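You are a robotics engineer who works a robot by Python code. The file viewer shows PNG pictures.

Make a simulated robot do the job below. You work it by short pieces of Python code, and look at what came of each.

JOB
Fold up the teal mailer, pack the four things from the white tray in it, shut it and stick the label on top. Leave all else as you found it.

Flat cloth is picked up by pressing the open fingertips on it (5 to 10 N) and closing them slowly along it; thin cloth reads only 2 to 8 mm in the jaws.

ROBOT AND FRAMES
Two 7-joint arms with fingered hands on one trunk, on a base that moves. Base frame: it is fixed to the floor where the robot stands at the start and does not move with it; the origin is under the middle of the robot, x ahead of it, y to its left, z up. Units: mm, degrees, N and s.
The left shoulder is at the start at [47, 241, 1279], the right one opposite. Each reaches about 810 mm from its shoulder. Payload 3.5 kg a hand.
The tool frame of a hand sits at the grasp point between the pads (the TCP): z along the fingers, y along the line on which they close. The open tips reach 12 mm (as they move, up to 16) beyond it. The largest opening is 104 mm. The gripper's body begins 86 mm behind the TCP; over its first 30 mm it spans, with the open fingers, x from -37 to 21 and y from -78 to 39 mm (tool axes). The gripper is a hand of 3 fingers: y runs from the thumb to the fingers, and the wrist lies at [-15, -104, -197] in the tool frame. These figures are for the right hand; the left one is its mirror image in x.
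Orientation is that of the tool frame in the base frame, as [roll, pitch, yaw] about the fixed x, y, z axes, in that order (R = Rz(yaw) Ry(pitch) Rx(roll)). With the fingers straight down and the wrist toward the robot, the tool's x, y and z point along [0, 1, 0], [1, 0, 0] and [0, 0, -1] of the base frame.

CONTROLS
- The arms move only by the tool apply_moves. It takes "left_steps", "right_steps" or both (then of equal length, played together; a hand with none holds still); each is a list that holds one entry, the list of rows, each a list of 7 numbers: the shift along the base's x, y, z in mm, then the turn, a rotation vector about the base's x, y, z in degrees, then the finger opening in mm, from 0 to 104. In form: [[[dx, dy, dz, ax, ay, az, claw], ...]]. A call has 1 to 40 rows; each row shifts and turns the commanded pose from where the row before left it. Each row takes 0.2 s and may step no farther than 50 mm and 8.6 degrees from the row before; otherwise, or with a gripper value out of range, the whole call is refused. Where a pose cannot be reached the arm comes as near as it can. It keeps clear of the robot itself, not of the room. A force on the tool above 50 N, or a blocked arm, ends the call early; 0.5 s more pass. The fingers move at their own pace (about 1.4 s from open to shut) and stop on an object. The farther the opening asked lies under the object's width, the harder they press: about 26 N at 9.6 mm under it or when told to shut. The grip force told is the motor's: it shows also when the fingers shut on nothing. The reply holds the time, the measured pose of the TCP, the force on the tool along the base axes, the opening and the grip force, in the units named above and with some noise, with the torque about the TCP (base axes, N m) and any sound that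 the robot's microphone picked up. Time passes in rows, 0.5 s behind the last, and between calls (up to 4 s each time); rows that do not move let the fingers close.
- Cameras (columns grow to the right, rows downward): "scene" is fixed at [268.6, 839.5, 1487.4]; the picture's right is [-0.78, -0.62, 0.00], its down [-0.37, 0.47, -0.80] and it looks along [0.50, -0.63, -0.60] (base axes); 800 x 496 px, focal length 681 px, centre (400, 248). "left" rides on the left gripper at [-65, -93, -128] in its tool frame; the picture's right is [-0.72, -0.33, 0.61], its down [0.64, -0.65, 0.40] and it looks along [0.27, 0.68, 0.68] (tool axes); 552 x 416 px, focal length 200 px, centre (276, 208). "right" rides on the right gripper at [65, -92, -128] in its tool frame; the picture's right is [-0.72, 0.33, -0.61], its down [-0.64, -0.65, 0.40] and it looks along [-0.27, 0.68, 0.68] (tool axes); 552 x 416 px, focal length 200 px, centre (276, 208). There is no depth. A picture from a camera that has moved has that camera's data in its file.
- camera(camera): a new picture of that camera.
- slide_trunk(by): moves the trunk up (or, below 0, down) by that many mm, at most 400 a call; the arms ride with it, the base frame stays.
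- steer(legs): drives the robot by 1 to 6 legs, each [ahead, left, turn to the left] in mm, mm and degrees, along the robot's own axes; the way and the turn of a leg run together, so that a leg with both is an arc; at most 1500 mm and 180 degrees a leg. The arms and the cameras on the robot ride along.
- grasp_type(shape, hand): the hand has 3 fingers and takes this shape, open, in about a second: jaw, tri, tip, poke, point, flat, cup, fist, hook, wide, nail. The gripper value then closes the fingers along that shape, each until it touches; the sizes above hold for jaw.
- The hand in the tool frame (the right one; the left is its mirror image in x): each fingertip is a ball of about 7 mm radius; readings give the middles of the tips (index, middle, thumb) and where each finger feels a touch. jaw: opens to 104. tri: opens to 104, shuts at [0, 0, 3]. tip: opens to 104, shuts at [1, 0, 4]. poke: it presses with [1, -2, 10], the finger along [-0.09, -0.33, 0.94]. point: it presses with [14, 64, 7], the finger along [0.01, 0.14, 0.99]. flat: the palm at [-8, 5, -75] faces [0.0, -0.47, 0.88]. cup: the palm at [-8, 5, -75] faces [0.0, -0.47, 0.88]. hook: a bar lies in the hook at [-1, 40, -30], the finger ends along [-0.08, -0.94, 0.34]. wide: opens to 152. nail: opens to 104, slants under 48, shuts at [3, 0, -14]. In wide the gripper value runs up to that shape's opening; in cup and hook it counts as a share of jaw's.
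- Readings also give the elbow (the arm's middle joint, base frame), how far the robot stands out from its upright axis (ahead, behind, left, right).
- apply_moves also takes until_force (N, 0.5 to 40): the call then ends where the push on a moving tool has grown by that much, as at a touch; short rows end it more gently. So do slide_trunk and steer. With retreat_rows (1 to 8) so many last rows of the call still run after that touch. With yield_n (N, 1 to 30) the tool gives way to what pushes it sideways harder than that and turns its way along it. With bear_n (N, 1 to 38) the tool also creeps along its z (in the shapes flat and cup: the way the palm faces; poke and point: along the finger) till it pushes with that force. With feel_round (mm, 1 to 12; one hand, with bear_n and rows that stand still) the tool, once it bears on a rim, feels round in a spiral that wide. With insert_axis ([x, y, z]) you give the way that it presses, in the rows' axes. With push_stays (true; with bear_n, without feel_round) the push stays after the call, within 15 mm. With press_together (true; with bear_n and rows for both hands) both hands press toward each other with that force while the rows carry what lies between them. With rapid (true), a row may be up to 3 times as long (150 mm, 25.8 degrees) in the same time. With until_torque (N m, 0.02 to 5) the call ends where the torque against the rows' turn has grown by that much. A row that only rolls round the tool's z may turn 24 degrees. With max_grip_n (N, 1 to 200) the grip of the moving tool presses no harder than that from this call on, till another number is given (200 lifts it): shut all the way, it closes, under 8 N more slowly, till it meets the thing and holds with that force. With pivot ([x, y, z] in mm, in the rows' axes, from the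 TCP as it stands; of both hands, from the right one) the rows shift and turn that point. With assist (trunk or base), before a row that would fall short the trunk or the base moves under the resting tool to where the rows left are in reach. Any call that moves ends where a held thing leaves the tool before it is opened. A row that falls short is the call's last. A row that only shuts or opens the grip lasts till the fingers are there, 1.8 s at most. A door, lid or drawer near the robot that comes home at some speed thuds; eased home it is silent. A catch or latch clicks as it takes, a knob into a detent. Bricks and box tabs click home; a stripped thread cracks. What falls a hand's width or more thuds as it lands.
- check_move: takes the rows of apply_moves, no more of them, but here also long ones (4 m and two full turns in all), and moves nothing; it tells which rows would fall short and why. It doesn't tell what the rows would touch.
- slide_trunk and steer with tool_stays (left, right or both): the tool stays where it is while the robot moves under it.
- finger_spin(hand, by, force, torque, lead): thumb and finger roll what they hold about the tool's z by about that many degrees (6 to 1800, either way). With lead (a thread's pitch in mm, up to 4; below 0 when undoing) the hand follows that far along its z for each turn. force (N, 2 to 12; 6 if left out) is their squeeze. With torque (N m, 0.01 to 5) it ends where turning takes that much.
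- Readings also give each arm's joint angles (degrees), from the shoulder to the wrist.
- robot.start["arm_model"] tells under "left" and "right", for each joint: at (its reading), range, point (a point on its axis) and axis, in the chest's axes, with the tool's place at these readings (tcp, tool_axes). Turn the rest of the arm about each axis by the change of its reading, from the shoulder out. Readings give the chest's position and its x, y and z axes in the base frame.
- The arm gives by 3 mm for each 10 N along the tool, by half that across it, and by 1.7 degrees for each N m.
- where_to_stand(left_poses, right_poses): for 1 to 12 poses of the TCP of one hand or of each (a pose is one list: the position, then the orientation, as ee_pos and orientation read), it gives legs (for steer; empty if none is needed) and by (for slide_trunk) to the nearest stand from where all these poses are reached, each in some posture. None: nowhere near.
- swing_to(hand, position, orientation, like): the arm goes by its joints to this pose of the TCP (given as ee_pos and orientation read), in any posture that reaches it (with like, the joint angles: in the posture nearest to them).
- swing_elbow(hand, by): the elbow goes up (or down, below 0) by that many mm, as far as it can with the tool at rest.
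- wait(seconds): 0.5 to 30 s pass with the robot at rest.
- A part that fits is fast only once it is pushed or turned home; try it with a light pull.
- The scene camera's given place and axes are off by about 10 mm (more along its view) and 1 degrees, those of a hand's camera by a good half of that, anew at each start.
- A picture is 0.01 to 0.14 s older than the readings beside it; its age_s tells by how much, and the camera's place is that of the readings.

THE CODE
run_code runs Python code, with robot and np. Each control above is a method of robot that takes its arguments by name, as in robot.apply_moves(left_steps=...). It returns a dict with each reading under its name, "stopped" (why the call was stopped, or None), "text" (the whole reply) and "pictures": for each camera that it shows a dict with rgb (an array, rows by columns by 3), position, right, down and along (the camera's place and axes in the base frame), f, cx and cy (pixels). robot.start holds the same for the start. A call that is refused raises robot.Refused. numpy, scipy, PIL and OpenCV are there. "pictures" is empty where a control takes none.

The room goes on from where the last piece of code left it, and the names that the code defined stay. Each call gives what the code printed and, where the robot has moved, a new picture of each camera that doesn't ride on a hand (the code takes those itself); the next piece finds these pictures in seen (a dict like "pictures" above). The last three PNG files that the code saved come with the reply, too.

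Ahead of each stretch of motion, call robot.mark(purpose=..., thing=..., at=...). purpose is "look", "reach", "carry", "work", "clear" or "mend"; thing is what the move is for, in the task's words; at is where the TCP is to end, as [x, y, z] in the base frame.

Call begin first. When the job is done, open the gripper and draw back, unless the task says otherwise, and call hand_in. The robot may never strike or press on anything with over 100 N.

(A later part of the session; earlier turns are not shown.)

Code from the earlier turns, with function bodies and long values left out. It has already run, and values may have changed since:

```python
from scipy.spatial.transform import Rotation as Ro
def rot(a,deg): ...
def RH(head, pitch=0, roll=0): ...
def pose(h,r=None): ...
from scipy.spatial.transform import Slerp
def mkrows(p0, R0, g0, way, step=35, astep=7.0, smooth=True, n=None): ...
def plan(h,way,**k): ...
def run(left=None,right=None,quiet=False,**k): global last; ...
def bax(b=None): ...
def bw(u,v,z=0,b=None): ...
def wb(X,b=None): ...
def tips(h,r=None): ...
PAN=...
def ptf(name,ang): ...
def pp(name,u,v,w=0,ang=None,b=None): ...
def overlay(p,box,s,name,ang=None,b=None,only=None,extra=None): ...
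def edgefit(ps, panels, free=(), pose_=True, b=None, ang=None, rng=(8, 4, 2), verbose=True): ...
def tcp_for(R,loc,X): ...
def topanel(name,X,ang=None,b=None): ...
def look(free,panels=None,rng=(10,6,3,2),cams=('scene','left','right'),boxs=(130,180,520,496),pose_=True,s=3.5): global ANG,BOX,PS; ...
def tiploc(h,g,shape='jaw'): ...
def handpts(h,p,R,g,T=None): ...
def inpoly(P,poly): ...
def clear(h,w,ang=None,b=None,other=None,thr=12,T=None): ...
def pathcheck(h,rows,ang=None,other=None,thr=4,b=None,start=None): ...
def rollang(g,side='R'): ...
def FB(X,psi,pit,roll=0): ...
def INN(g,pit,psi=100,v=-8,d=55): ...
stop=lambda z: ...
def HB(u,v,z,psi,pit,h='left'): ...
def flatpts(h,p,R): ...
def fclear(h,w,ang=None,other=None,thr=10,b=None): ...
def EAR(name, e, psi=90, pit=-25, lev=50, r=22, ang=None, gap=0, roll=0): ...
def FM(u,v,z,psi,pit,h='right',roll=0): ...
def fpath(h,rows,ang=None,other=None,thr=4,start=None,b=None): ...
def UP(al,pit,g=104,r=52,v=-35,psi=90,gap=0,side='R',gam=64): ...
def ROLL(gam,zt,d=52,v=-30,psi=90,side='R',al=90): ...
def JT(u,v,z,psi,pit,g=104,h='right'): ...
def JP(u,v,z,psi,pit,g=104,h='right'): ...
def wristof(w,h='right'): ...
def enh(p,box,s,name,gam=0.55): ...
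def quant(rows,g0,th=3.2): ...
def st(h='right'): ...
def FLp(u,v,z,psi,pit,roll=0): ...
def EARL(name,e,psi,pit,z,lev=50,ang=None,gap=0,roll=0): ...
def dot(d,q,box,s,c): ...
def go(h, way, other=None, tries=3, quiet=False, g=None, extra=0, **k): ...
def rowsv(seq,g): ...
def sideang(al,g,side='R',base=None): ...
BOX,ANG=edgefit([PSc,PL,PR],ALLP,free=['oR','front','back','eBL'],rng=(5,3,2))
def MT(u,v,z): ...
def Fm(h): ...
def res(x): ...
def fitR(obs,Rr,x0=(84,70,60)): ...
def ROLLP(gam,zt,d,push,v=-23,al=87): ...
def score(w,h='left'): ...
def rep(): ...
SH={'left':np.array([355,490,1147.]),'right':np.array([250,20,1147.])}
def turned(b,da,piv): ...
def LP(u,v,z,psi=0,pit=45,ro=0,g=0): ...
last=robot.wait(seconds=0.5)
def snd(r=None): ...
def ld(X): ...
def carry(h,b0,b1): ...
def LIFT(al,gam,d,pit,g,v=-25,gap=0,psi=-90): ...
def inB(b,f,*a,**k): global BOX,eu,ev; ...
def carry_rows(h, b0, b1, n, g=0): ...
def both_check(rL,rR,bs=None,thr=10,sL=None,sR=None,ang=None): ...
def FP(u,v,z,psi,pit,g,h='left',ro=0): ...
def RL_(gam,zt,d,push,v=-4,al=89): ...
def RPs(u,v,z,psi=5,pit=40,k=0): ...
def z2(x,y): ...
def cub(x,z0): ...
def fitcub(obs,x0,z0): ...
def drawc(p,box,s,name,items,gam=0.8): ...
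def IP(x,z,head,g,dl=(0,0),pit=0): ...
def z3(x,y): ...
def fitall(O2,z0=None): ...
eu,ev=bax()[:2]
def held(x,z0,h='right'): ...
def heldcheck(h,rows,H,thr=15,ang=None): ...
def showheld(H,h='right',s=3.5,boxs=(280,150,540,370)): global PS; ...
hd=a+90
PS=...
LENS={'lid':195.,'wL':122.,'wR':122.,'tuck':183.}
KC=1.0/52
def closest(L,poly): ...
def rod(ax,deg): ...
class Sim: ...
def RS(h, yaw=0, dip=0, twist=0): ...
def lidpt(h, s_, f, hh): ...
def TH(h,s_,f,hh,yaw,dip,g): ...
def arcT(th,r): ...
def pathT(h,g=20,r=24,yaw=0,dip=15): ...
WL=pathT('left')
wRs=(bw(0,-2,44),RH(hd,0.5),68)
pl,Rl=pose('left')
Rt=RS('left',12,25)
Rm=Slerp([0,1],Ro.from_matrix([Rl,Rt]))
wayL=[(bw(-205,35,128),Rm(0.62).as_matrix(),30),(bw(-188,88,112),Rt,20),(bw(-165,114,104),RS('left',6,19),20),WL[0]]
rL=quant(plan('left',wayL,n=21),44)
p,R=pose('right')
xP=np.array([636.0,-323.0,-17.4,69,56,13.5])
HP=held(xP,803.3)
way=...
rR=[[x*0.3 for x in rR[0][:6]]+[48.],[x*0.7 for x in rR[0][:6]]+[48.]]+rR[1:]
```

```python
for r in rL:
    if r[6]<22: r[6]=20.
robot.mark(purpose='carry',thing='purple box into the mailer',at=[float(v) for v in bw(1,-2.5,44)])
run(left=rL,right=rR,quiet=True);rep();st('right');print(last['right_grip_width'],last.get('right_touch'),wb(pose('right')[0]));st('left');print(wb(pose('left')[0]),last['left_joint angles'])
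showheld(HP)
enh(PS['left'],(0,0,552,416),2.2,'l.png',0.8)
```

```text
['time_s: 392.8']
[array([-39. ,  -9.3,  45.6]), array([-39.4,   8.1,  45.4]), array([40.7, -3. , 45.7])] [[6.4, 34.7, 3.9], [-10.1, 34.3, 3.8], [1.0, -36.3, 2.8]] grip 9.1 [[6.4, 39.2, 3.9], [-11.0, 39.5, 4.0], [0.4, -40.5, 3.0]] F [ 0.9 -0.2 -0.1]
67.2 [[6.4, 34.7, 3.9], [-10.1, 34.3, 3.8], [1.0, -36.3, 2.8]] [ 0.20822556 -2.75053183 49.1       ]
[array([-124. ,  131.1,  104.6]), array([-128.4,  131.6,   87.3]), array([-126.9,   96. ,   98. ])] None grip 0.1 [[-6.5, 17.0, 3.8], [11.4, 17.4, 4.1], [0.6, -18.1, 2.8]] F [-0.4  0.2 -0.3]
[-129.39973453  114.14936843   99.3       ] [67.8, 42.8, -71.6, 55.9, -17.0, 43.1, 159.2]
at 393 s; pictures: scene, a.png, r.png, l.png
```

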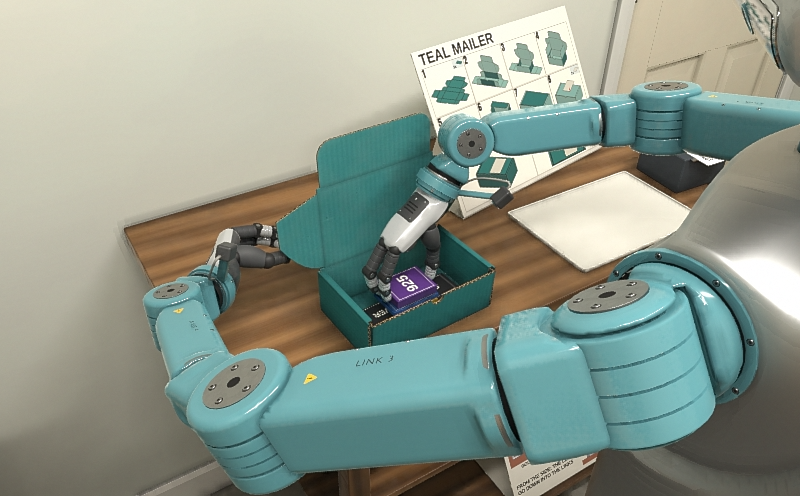

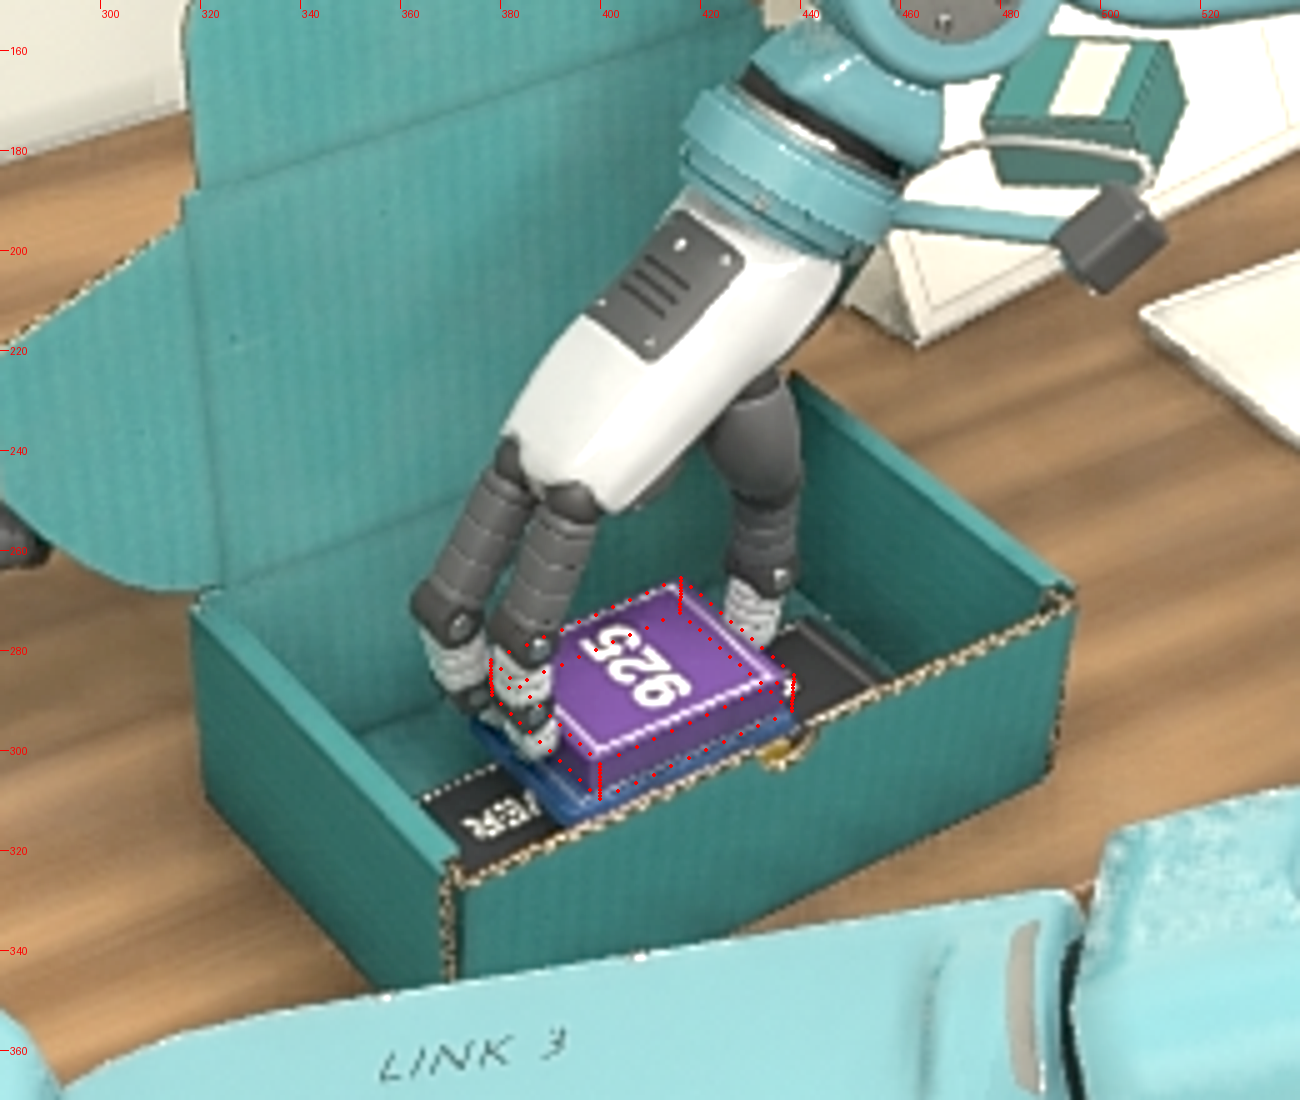

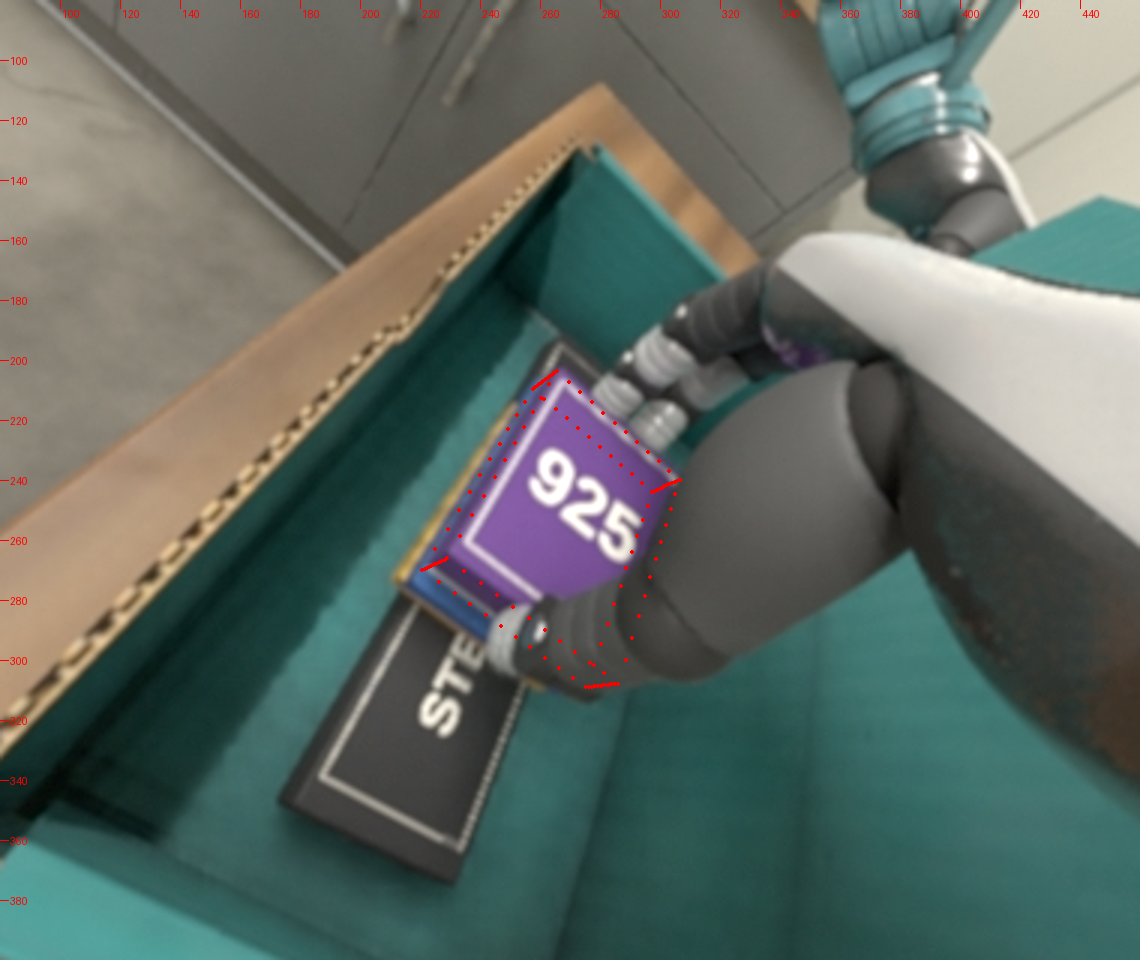

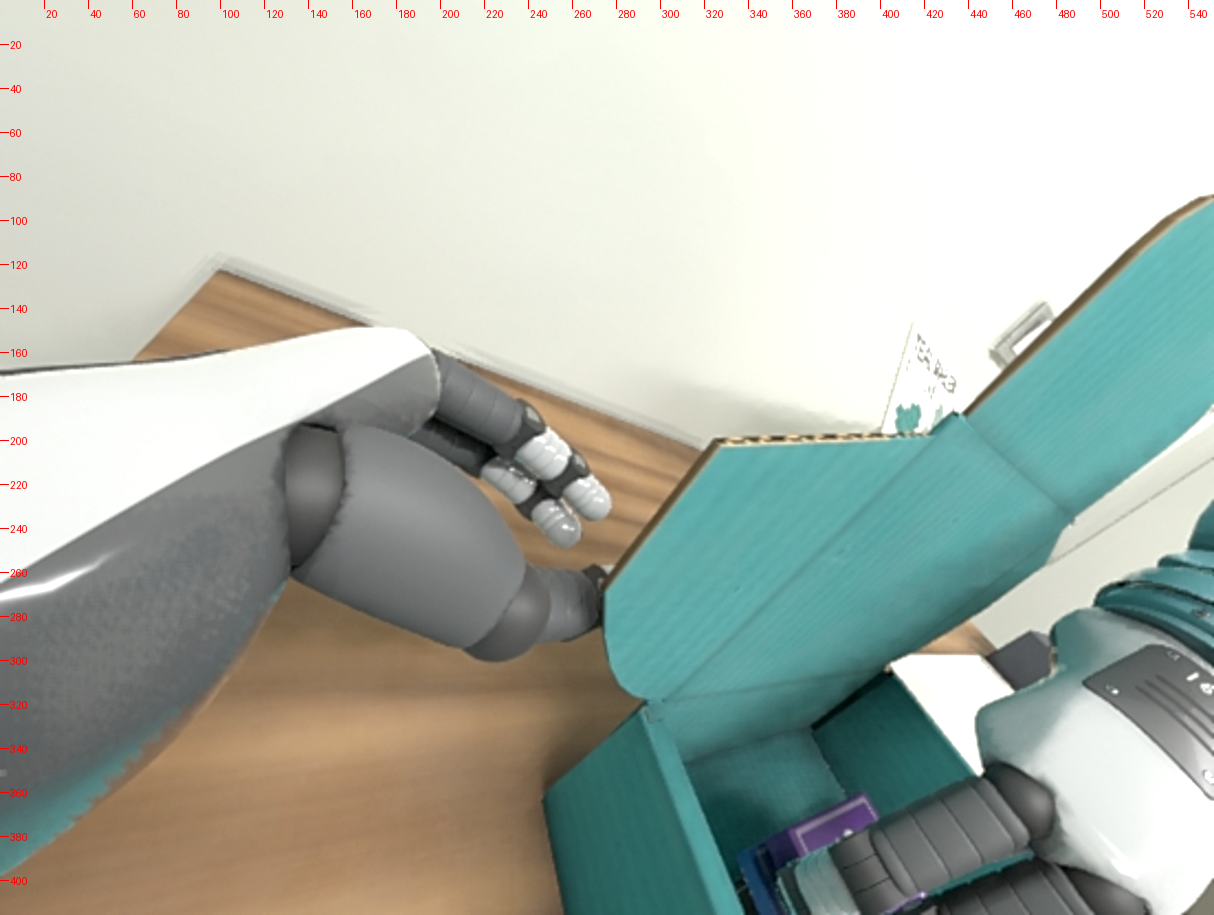

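```python
robot.mark(purpose='work',thing='hold the mailer down by its contents',at=[float(v) for v in bw(0,-2.5,43)])
run(right=[[0]*6+[48.]]*5,quiet=True,bear_n=15,push_stays=True,max_grip_n=18);rep();st('right');print(last['right_grip_width'],last.get('right_touch'),wb(pose('right')[0]))
look(['back','front'],panels=['front','back','oR','oL','lid','wR','wL','tuck'],rng=(4,3,2))
eu,ev=bax()[:2]
overlay(PS['left'],(220,60,552,416),3.5,'l.png')
overlay(PS['scene'],(250,90,510,370),4.5,'a.png')
```

```text
['time_s: 393.9']
[array([-38.7,  -7.6,  40.2]), array([-40.3,   9. ,  40.6]), array([39.7, -2.3, 40.4])] [[5.5, 34.7, 3.8], [-10.9, 34.7, 3.7], [1.3, -35.7, 2.5]] grip 18.5 [[5.6, 37.9, 4.3], [-11.0, 39.5, 4.0], [0.4, -40.5, 3.0]] F [ 1.5 -1.1 14. ]
62.3 [[5.5, 34.7, 3.8], [-10.9, 34.7, 3.7], [1.3, -35.7, 2.5]] [-0.74782686 -1.99160906 44.        ]
edgefit [750.2 231.7 803.3] -16.52 {'back': np.float64(87.5), 'front': np.float64(83.8)} n [252, 121, 74] med 0.94
at 394 s; pictures: scene, r.png, l.png, a.png
```

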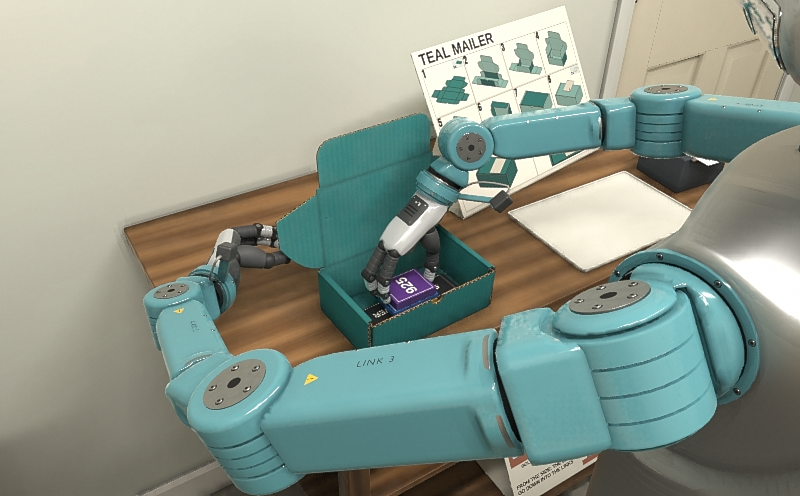

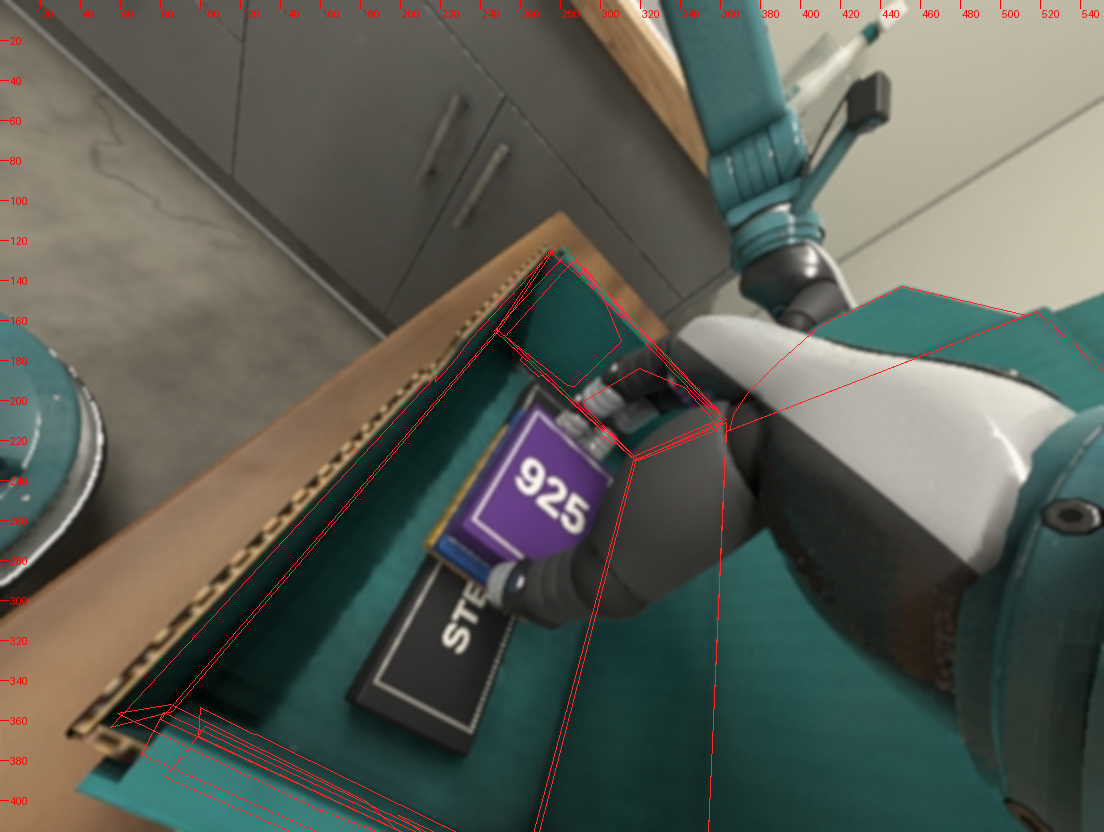

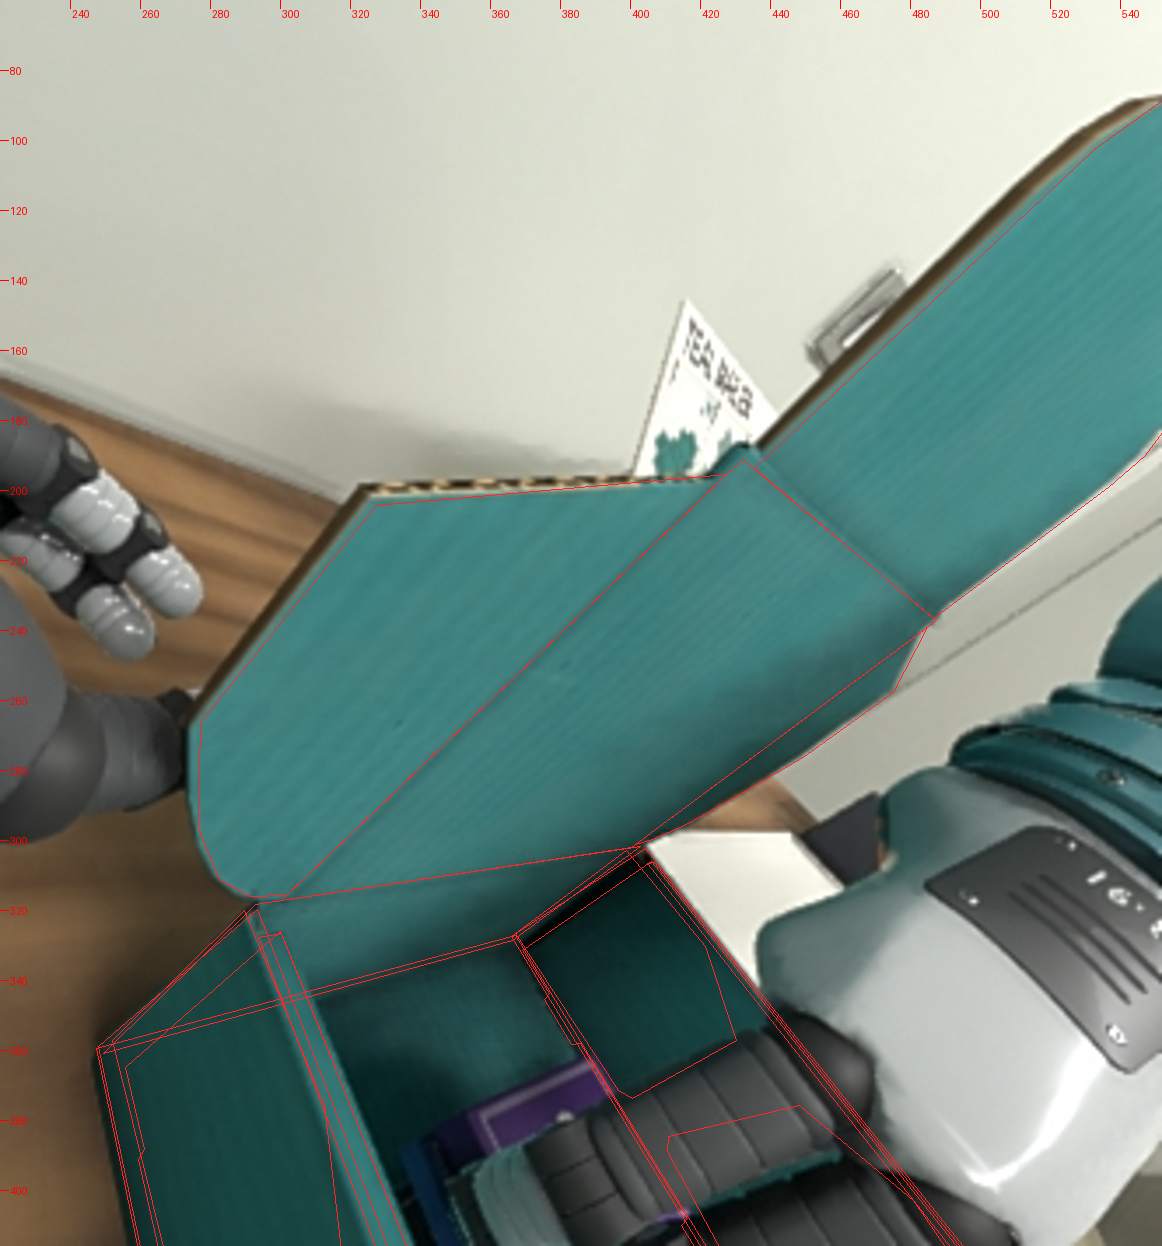

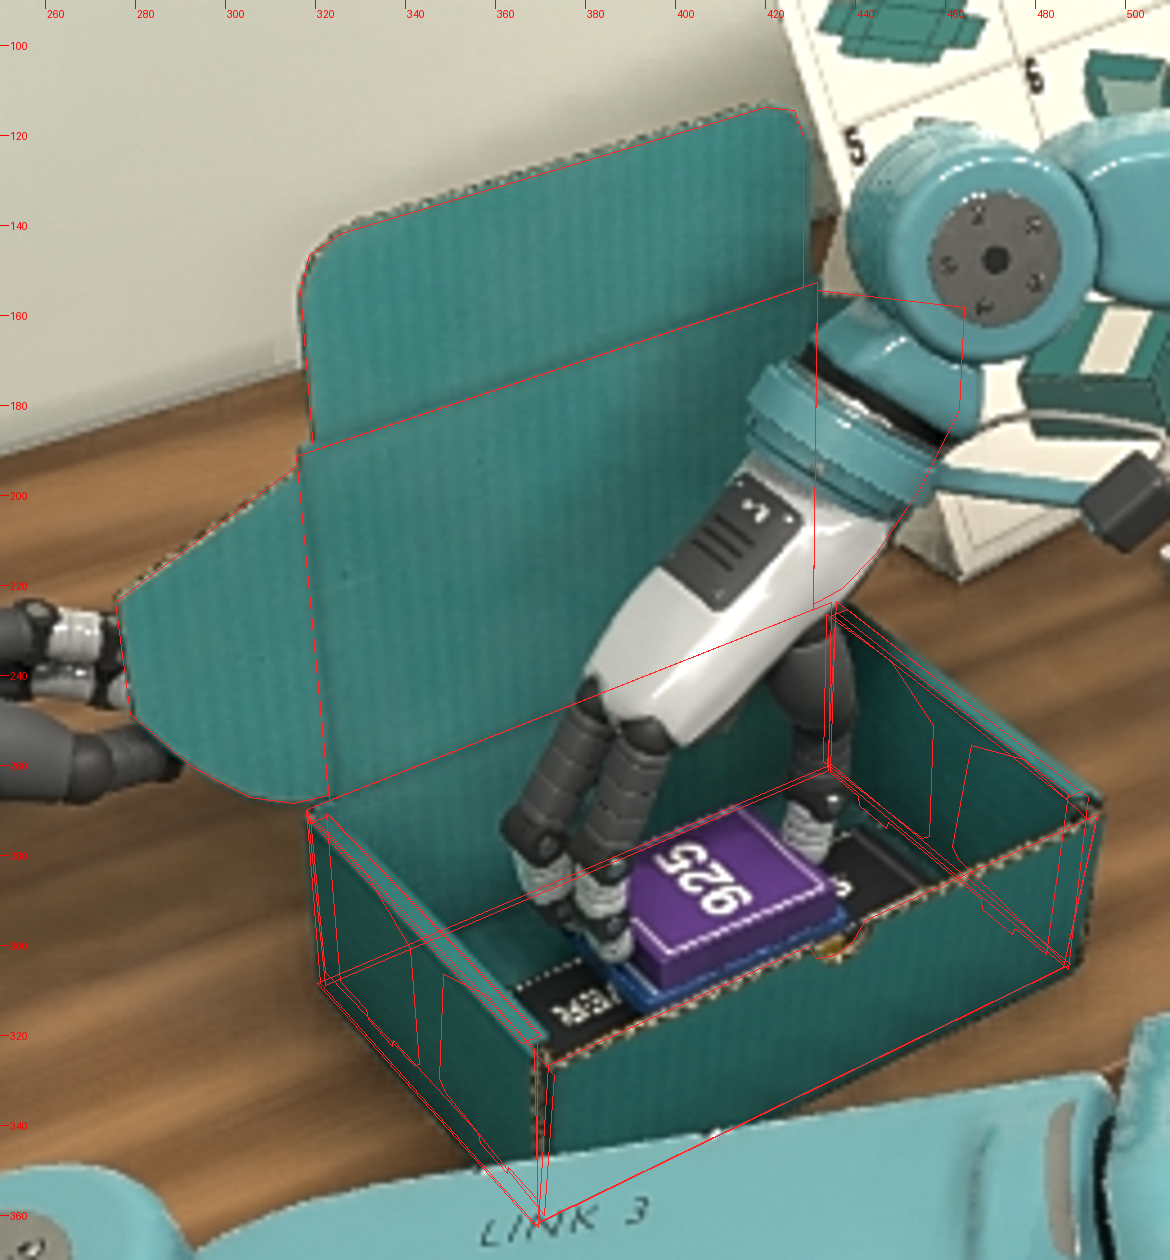

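```python
WL=pathT('left')
robot.mark(purpose='work',thing='fold the left wing of the lid',at=[float(v) for v in WL[-1][0]])
rL=plan('left',WL[1:5],step=9);rL=[r[:6]+[20.] for r in rL];print(len(rL))
run(left=rL,quiet=True);rep();st('left');st('right')
ANG['wL']=64;ANG['lid']=4
look(['lid','wL'],panels=['lid','wL','wR','tuck'],rng=(10,6,3,2),pose_=False,cams=('scene','left'))
overlay(PS['left'],(150,60,552,416),3,'l.png');overlay(PS['scene'],(220,90,510,370),4.2,'a.png')
```

```text
5
['time_s: 395.4']
[array([-113.2,   87.9,  105.7]), array([-117.5,   88.2,   88.3]), array([-116.6,   56.1,   99. ])] [None, None, [-1.8, -22.6, 4.9]] grip 0.2 [[-6.5, 17.0, 3.8], [11.4, 17.4, 4.1], [0.9, -14.8, 2.1]] F [-4.1  3.   0.2]
[array([-38.7, -10.4,  39.9]), array([-38.4,   6.1,  41.4]), array([39.7, -5.2, 40.1])] [[6.4, 33.4, 3.7], [-11.9, 34.0, 3.5], [0.4, -36.4, 3.5]] grip 18.1 [[5.6, 37.9, 4.3], [-10.9, 37.6, 2.9], [0.4, -40.5, 3.0]] F [ 2.4 -2.  13.6]
edgefit [750.2 231.7 803.3] -16.52 {'lid': np.float64(10.8), 'wL': np.float64(40.5)} n [85, 84] med 1.25
at 396 s; pictures: scene, r.png, l.png, a.png
```

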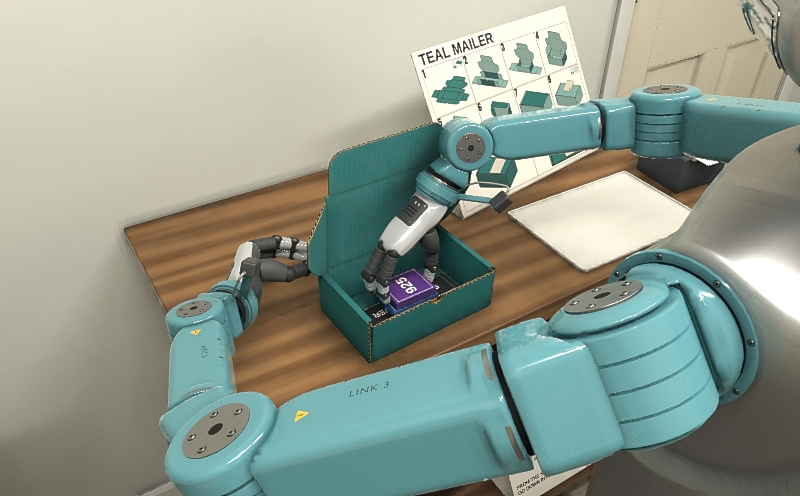

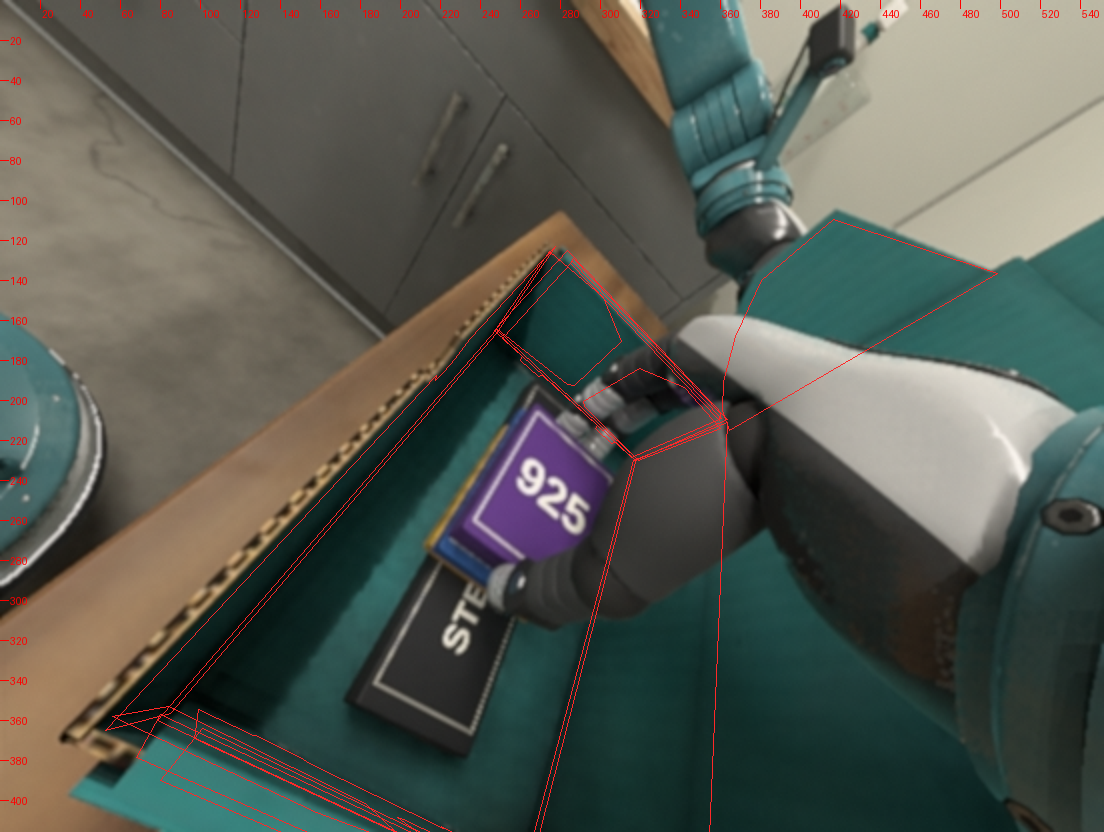

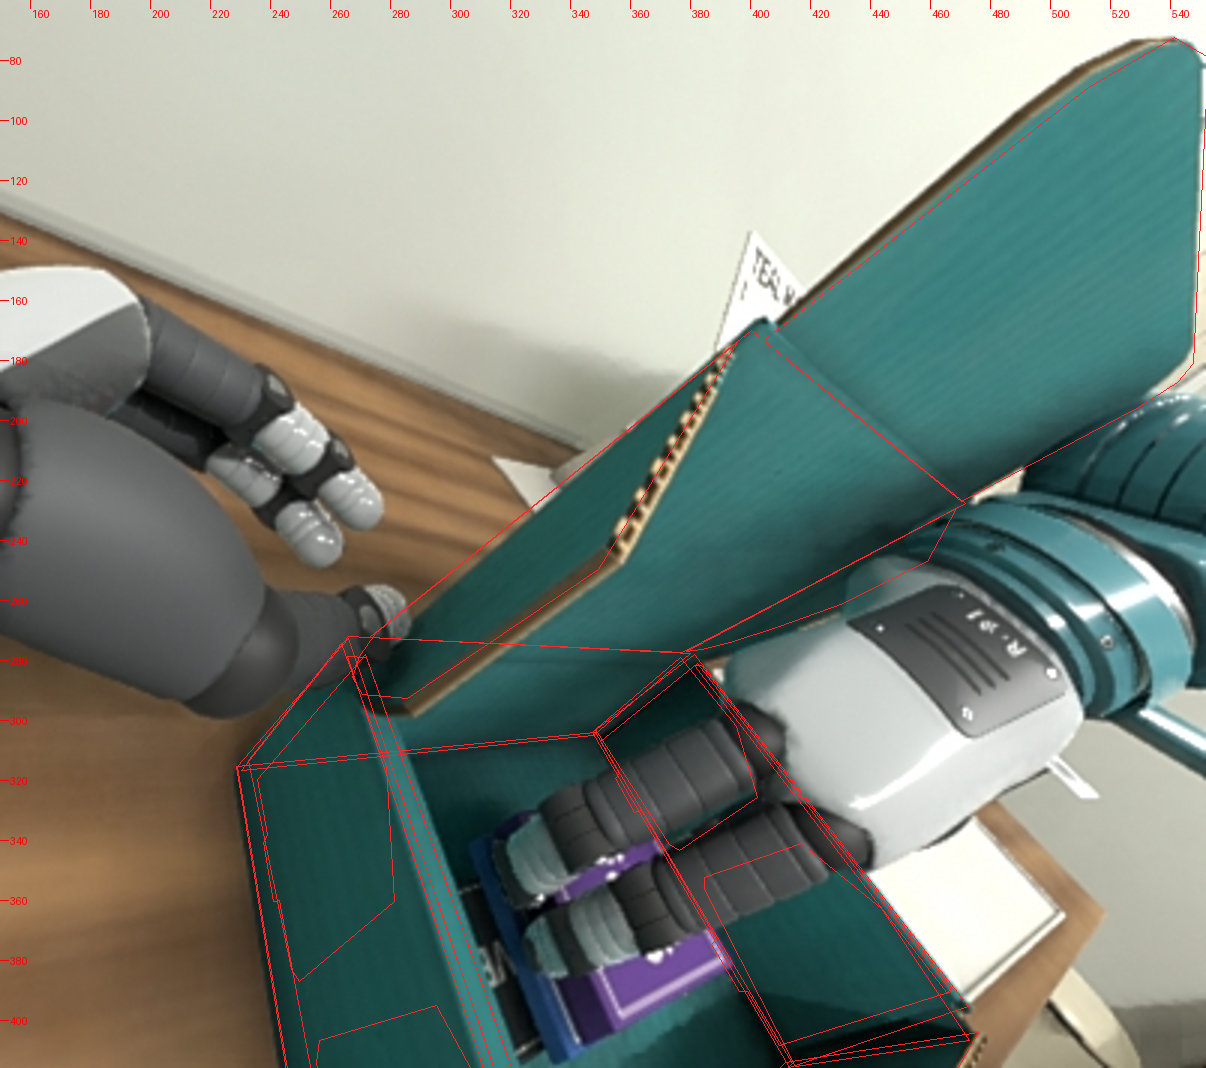

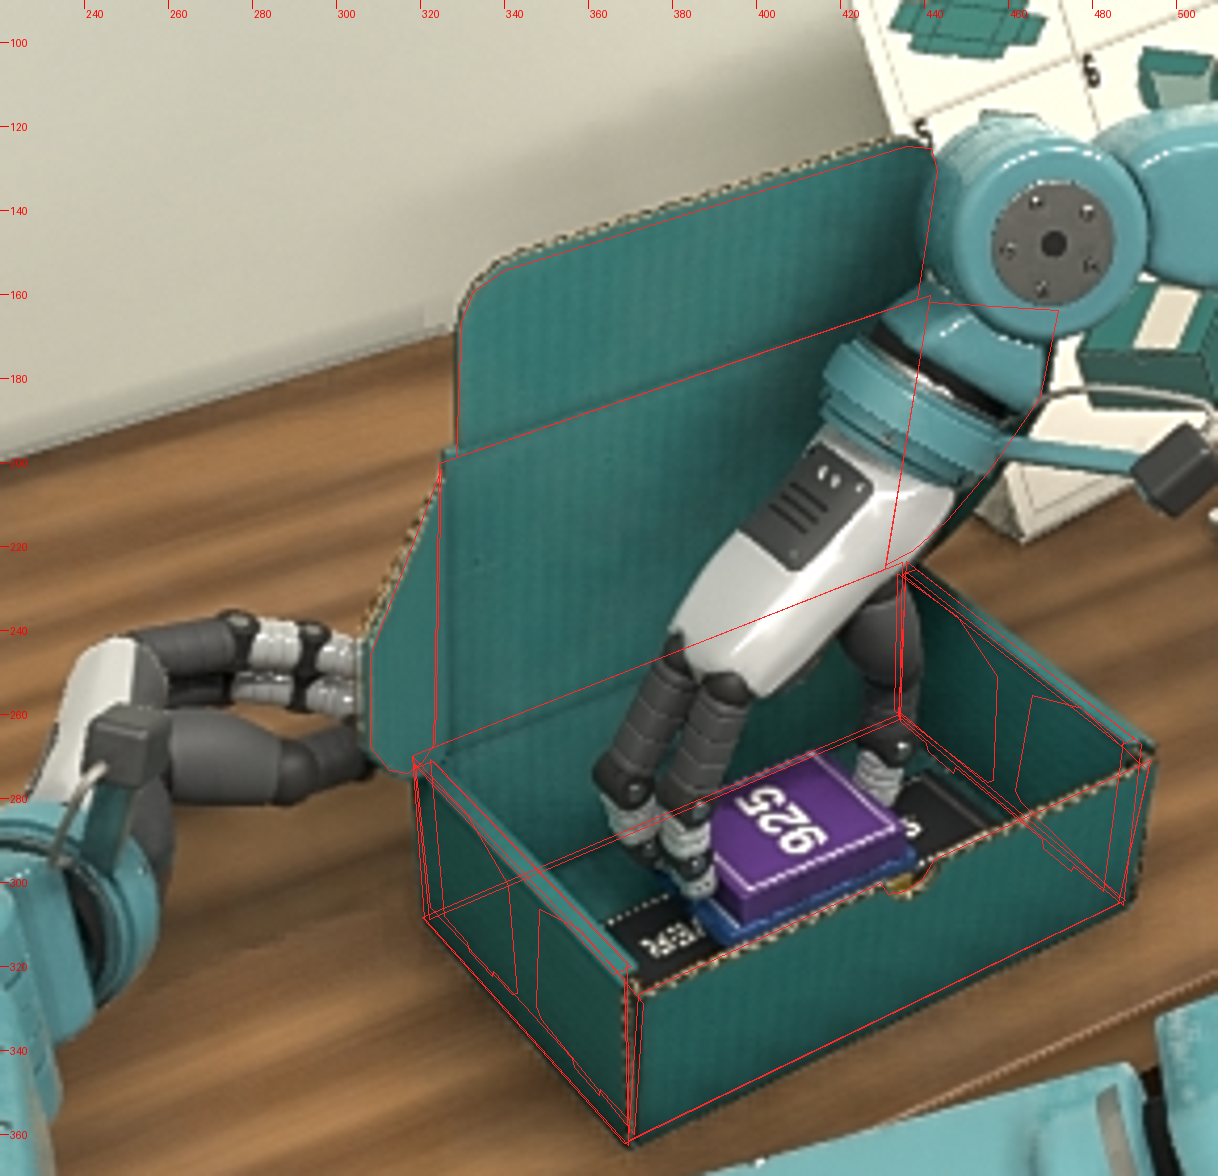

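```python
def fitang(ang0,free,panels,cams,rng=(8,5,3,2)):
    global ANG
    _,ANG=edgefit([PS[c] for c in cams],panels,free=free,pose_=False,ang=dict(ANG,**ang0),rng=rng)
pl,Rl=pose('left');tc=pl+Rl@np.array(last['left_touch'][2]);print(wb(tc))
for w_ in (42,45,48,52):
    for bk,ld_ in ((87.5,10.5),(90,7)):
        A=dict(ANG,wL=w_,lid=ld_,back=bk);print(w_,bk,topanel('wL',tc[None],A).round(1),topanel('wL',tips('left')[2][None],A).round(1))
fitang(dict(wL=46,lid=8,back=89),['back','lid','wL','tuck'],['lid','wL','wR','tuck'],('scene','left','right'),rng=(4,3,2))
```

```text
[-113.11772754   48.27687501  100.91131963]
42 87.5 [[-120.8  172.     1.3]] [[-118.4  169.    -6.6]]
42 90 [[-119.1  171.2   -0.7]] [[-116.7  168.4   -8.5]]
45 87.5 [[-120.9  172.     0. ]] [[-118.1  169.    -7.7]]
45 90 [[-119.1  171.2   -1.8]] [[-116.3  168.4   -9.5]]
48 87.5 [[-121.   172.    -1.2]] [[-117.8  169.    -8.7]]
48 90 [[-119.1  171.2   -2.9]] [[-115.8  168.4  -10.5]]
52 87.5 [[-120.9  172.    -2.9]] [[-117.2  169.   -10.2]]
52 90 [[-118.9  171.2   -4.5]] [[-115.1  168.4  -11.8]]
edgefit [750.2 231.7 803.3] -16.52 {'back': np.float64(92.6), 'lid': np.float64(3.0), 'wL': np.float64(40.9), 'tuck': np.float64(1.4)} n [85, 91, 24] med 0.47
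at 396 s; pictures: none, as the robot has not moved
```

```python
ANG0=dict(ANG,back=87.5,lid=0,wL=0,tuck=0)
def TB(h,u,v,z,yaw,dip,g):
    R=RS(h,yaw,dip);return (tcp_for(R,tiploc(h,g)[2],bw(u,v,z)),R,g)
cur_=TB('left',-116.6,56.1,99,0,15,20)
cand={'A':[(-112,46,99),(-105,43,99),(-94,46,100),(-80,50,105),(-66,52,114),(-52,53,124)],
      'B':[(-114,43,100),(-106,38,100),(-95,41,101),(-82,48,105),(-66,52,114),(-52,53,124)]}
for nm,c in cand.items():
  for mu in(0.6,1.1):
    print(nm,mu);S_=Sim(['lid','wL'],dict(ANG,back=90,lid=8,wL=42,tuck=0),mu,rest={'lid':2.5,'wL':2})
    S_.run('left',[cur_]+[TB('left',*x,0,15,20) for x in c])
```

```text
A 0.6
   1 [16. 61.] rest [ 2. 16.] F [ 4.5 -5.4  1.8] ['wL/thumb@(-116,172) N6.3 r0.60', 'wL/wall N4.4'] 
   2 [12. 87.] rest [ 2. 36.] F [ 6.4 -2.6  1.4] ['wL/thumb@(-116,172) N6.5 r0.41'] 
   3 [  4. 119.] rest [ 2. 61.] F [ 7.3  2.4 -4. ] ['wL/thumb@(-116,170) N7.4 r0.60'] 
   4 [-11. 141.] rest [ 2. 77.] F [6.1 1.7 0.7] ['lid/index@(-77,181) N0.6 r0.60', 'wL/thumb@(-125,169) N5.3 r0.60'] 
   5 [-12. 154.] rest [ 2. 88.] F [4.3 1.6 1.8] ['lid/index@(-63,190) N1.6 r0.60', 'wL/thumb@(-136,178) N4.1 r0.60'] 
   6 [-11. 161.] rest [ 2. 93.] F [3.2 1.3 1.5] ['lid/index@(-49,200) N1.5 r0.60', 'wL/thumb@(-148,189) N3.2 r0.60'] 
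A 1.1
   1 [15. 62.] rest [ 2. 17.] F [ 3.8 -7.1  4.1] ['wL/thumb@(-116,172) N6.1 r1.10', 'wL/wall N3.8'] 
   2 [11. 87.] rest [ 2. 36.] F [ 6.2 -4.5  3.7] ['wL/thumb@(-116,171) N6.4 r0.87'] 
   3 [  4. 119.] rest [ 2. 61.] F [ 7.7  1.7 -3. ] ['wL/thumb@(-116,170) N7.5 r0.53'] 
   4 [ -7. 144.] rest [ 2. 80.] F [8.4 1.  0.2] ['wL/thumb@(-124,171) N5.7 r1.10'] 
   5 [-12. 154.] rest [ 2. 88.] F [6.3 1.4 3.5] ['lid/index@(-63,190) N1.5 r1.10', 'wL/thumb@(-136,178) N4.1 r1.10'] 
   6 [-11. 161.] rest [ 2. 93.] F [4.9 1.2 3. ] ['lid/index@(-49,200) N1.5 r1.10', 'wL/thumb@(-148,189) N3.2 r1.10'] 
B 0.6
   1 [23. 52.] rest [2. 9.] F [ 4.  -6.8  0.8] ['wL/thumb@(-116,175) N6.8 r0.60', 'wL/wall N8.2'] 
   2 [17. 85.] rest [ 2. 35.] F [ 4.4 -2.9  0.9] ['wL/thumb@(-117,176) N4.6 r0.60', 'wL/wall N1.5'] 
   3 [  9. 114.] rest [ 2. 57.] F [ 6.7  1.8 -3.4] ['wL/thumb@(-117,173) N6.7 r0.60'] 
   4 [ -8. 137.] rest [ 2. 75.] F [ 5.9  1.7 -1. ] ['wL/thumb@(-125,170) N5.4 r0.60'] 
   5 [-12. 154.] rest [ 2. 88.] F [4.4 1.6 1.6] ['lid/index@(-63,190) N1.5 r0.60', 'wL/thumb@(-136,178) N4.1 r0.60'] 
   6 [-11. 161.] rest [ 2. 93.] F [3.2 1.3 1.5] ['lid/index@(-49,200) N1.5 r0.60', 'wL/thumb@(-148,189) N3.2 r0.60'] 
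B 1.1
   1 [20. 57.] rest [ 2. 13.] F [ 2.9 -7.9  2.9] ['wL/thumb@(-117,175) N6.0 r1.10', 'wL/wall N6.5'] 
   2 [16. 85.] rest [ 2. 35.] F [ 5.  -5.4  3. ] ['wL/thumb@(-118,175) N5.4 r1.08', 'wL/wall N1.4'] err21
   3 [  9. 114.] rest [ 2. 57.] F [ 6.6  2.3 -4. ] ['wL/thumb@(-117,173) N6.7 r0.67'] 
   4 [ -1. 144.] rest [ 2. 80.] F [ 9.1  1.1 -1.7] ['wL/thumb@(-121,173) N6.3 r1.10'] 
   5 [-12. 154.] rest [ 2. 88.] F [6.3 1.4 3.1] ['lid/index@(-63,190) N1.3 r1.10', 'wL/thumb@(-136,178) N4.1 r1.10'] 
   6 [-11. 161.] rest [ 2. 93.] F [4.9 1.2 3. ] ['lid/index@(-49,200) N1.5 r1.10', 'wL/thumb@(-148,189) N3.2 r1.10']
at 396 s; pictures: none, as the robot has not moved
```

```python
c=[(-110,47.5,99),(-103,46,99),(-93,48,100),(-80,50,105),(-66,52,114)]
W2=[TB('left',*x,0,15,20) for x in c]
print(wb(WL[4][0]),wb(pose('left')[0]))
rL=mkrows(*WL[4],W2,step=8);print(len(rL))
run(left=rL,quiet=True);rep();st('left');st('right')
ANG.update(wL=148,lid=-6,back=87.5,tuck=0)
look(None)
fitang({},['lid'],['lid','wR','tuck'],('scene','left'),rng=(14,8,3,2))
overlay(PS['left'],(150,60,552,416),3,'l.png');overlay(PS['scene'],(220,90,510,370),4.2,'a.png');overlay(PS['right'],(200,0,552,300),3.5,'r.png')
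```

```text
[-116.35463961   68.67677735   99.13896855] [-118.44803072   70.84535791  100.4       ]
7
['time_s: 397.8']
[array([-65.2,  87.7, 119.4]), array([-69.5,  88.1, 102. ]), array([-67.5,  51. , 112.9])] [None, None, [0.1, -39.4, -21.6]] grip 0.0 [[-6.5, 17.0, 3.8], [11.4, 17.4, 4.1], [0.4, -19.7, 3.2]] F [-3.5  5.9 -0.3]
[array([-38.7, -13.6,  39. ]), array([-39.4,   4.4,  39. ]), array([39.4, -6.6, 39.2])] [[7.4, 32.8, 4.7], [-10.2, 34.5, 5.2], [0.7, -37.1, 4.1]] grip 17.5 [[6.8, 36.9, 4.3], [-11.2, 37.5, 4.3], [0.1, -41.2, 3.0]] F [ 2.  -1.5 14.5]
edgefit [750.2 231.7 803.3] -16.52 {'lid': np.float64(-23.9)} n [5, 9] med 0.7
at 398 s; pictures: scene, l.png, a.png, r.png
```

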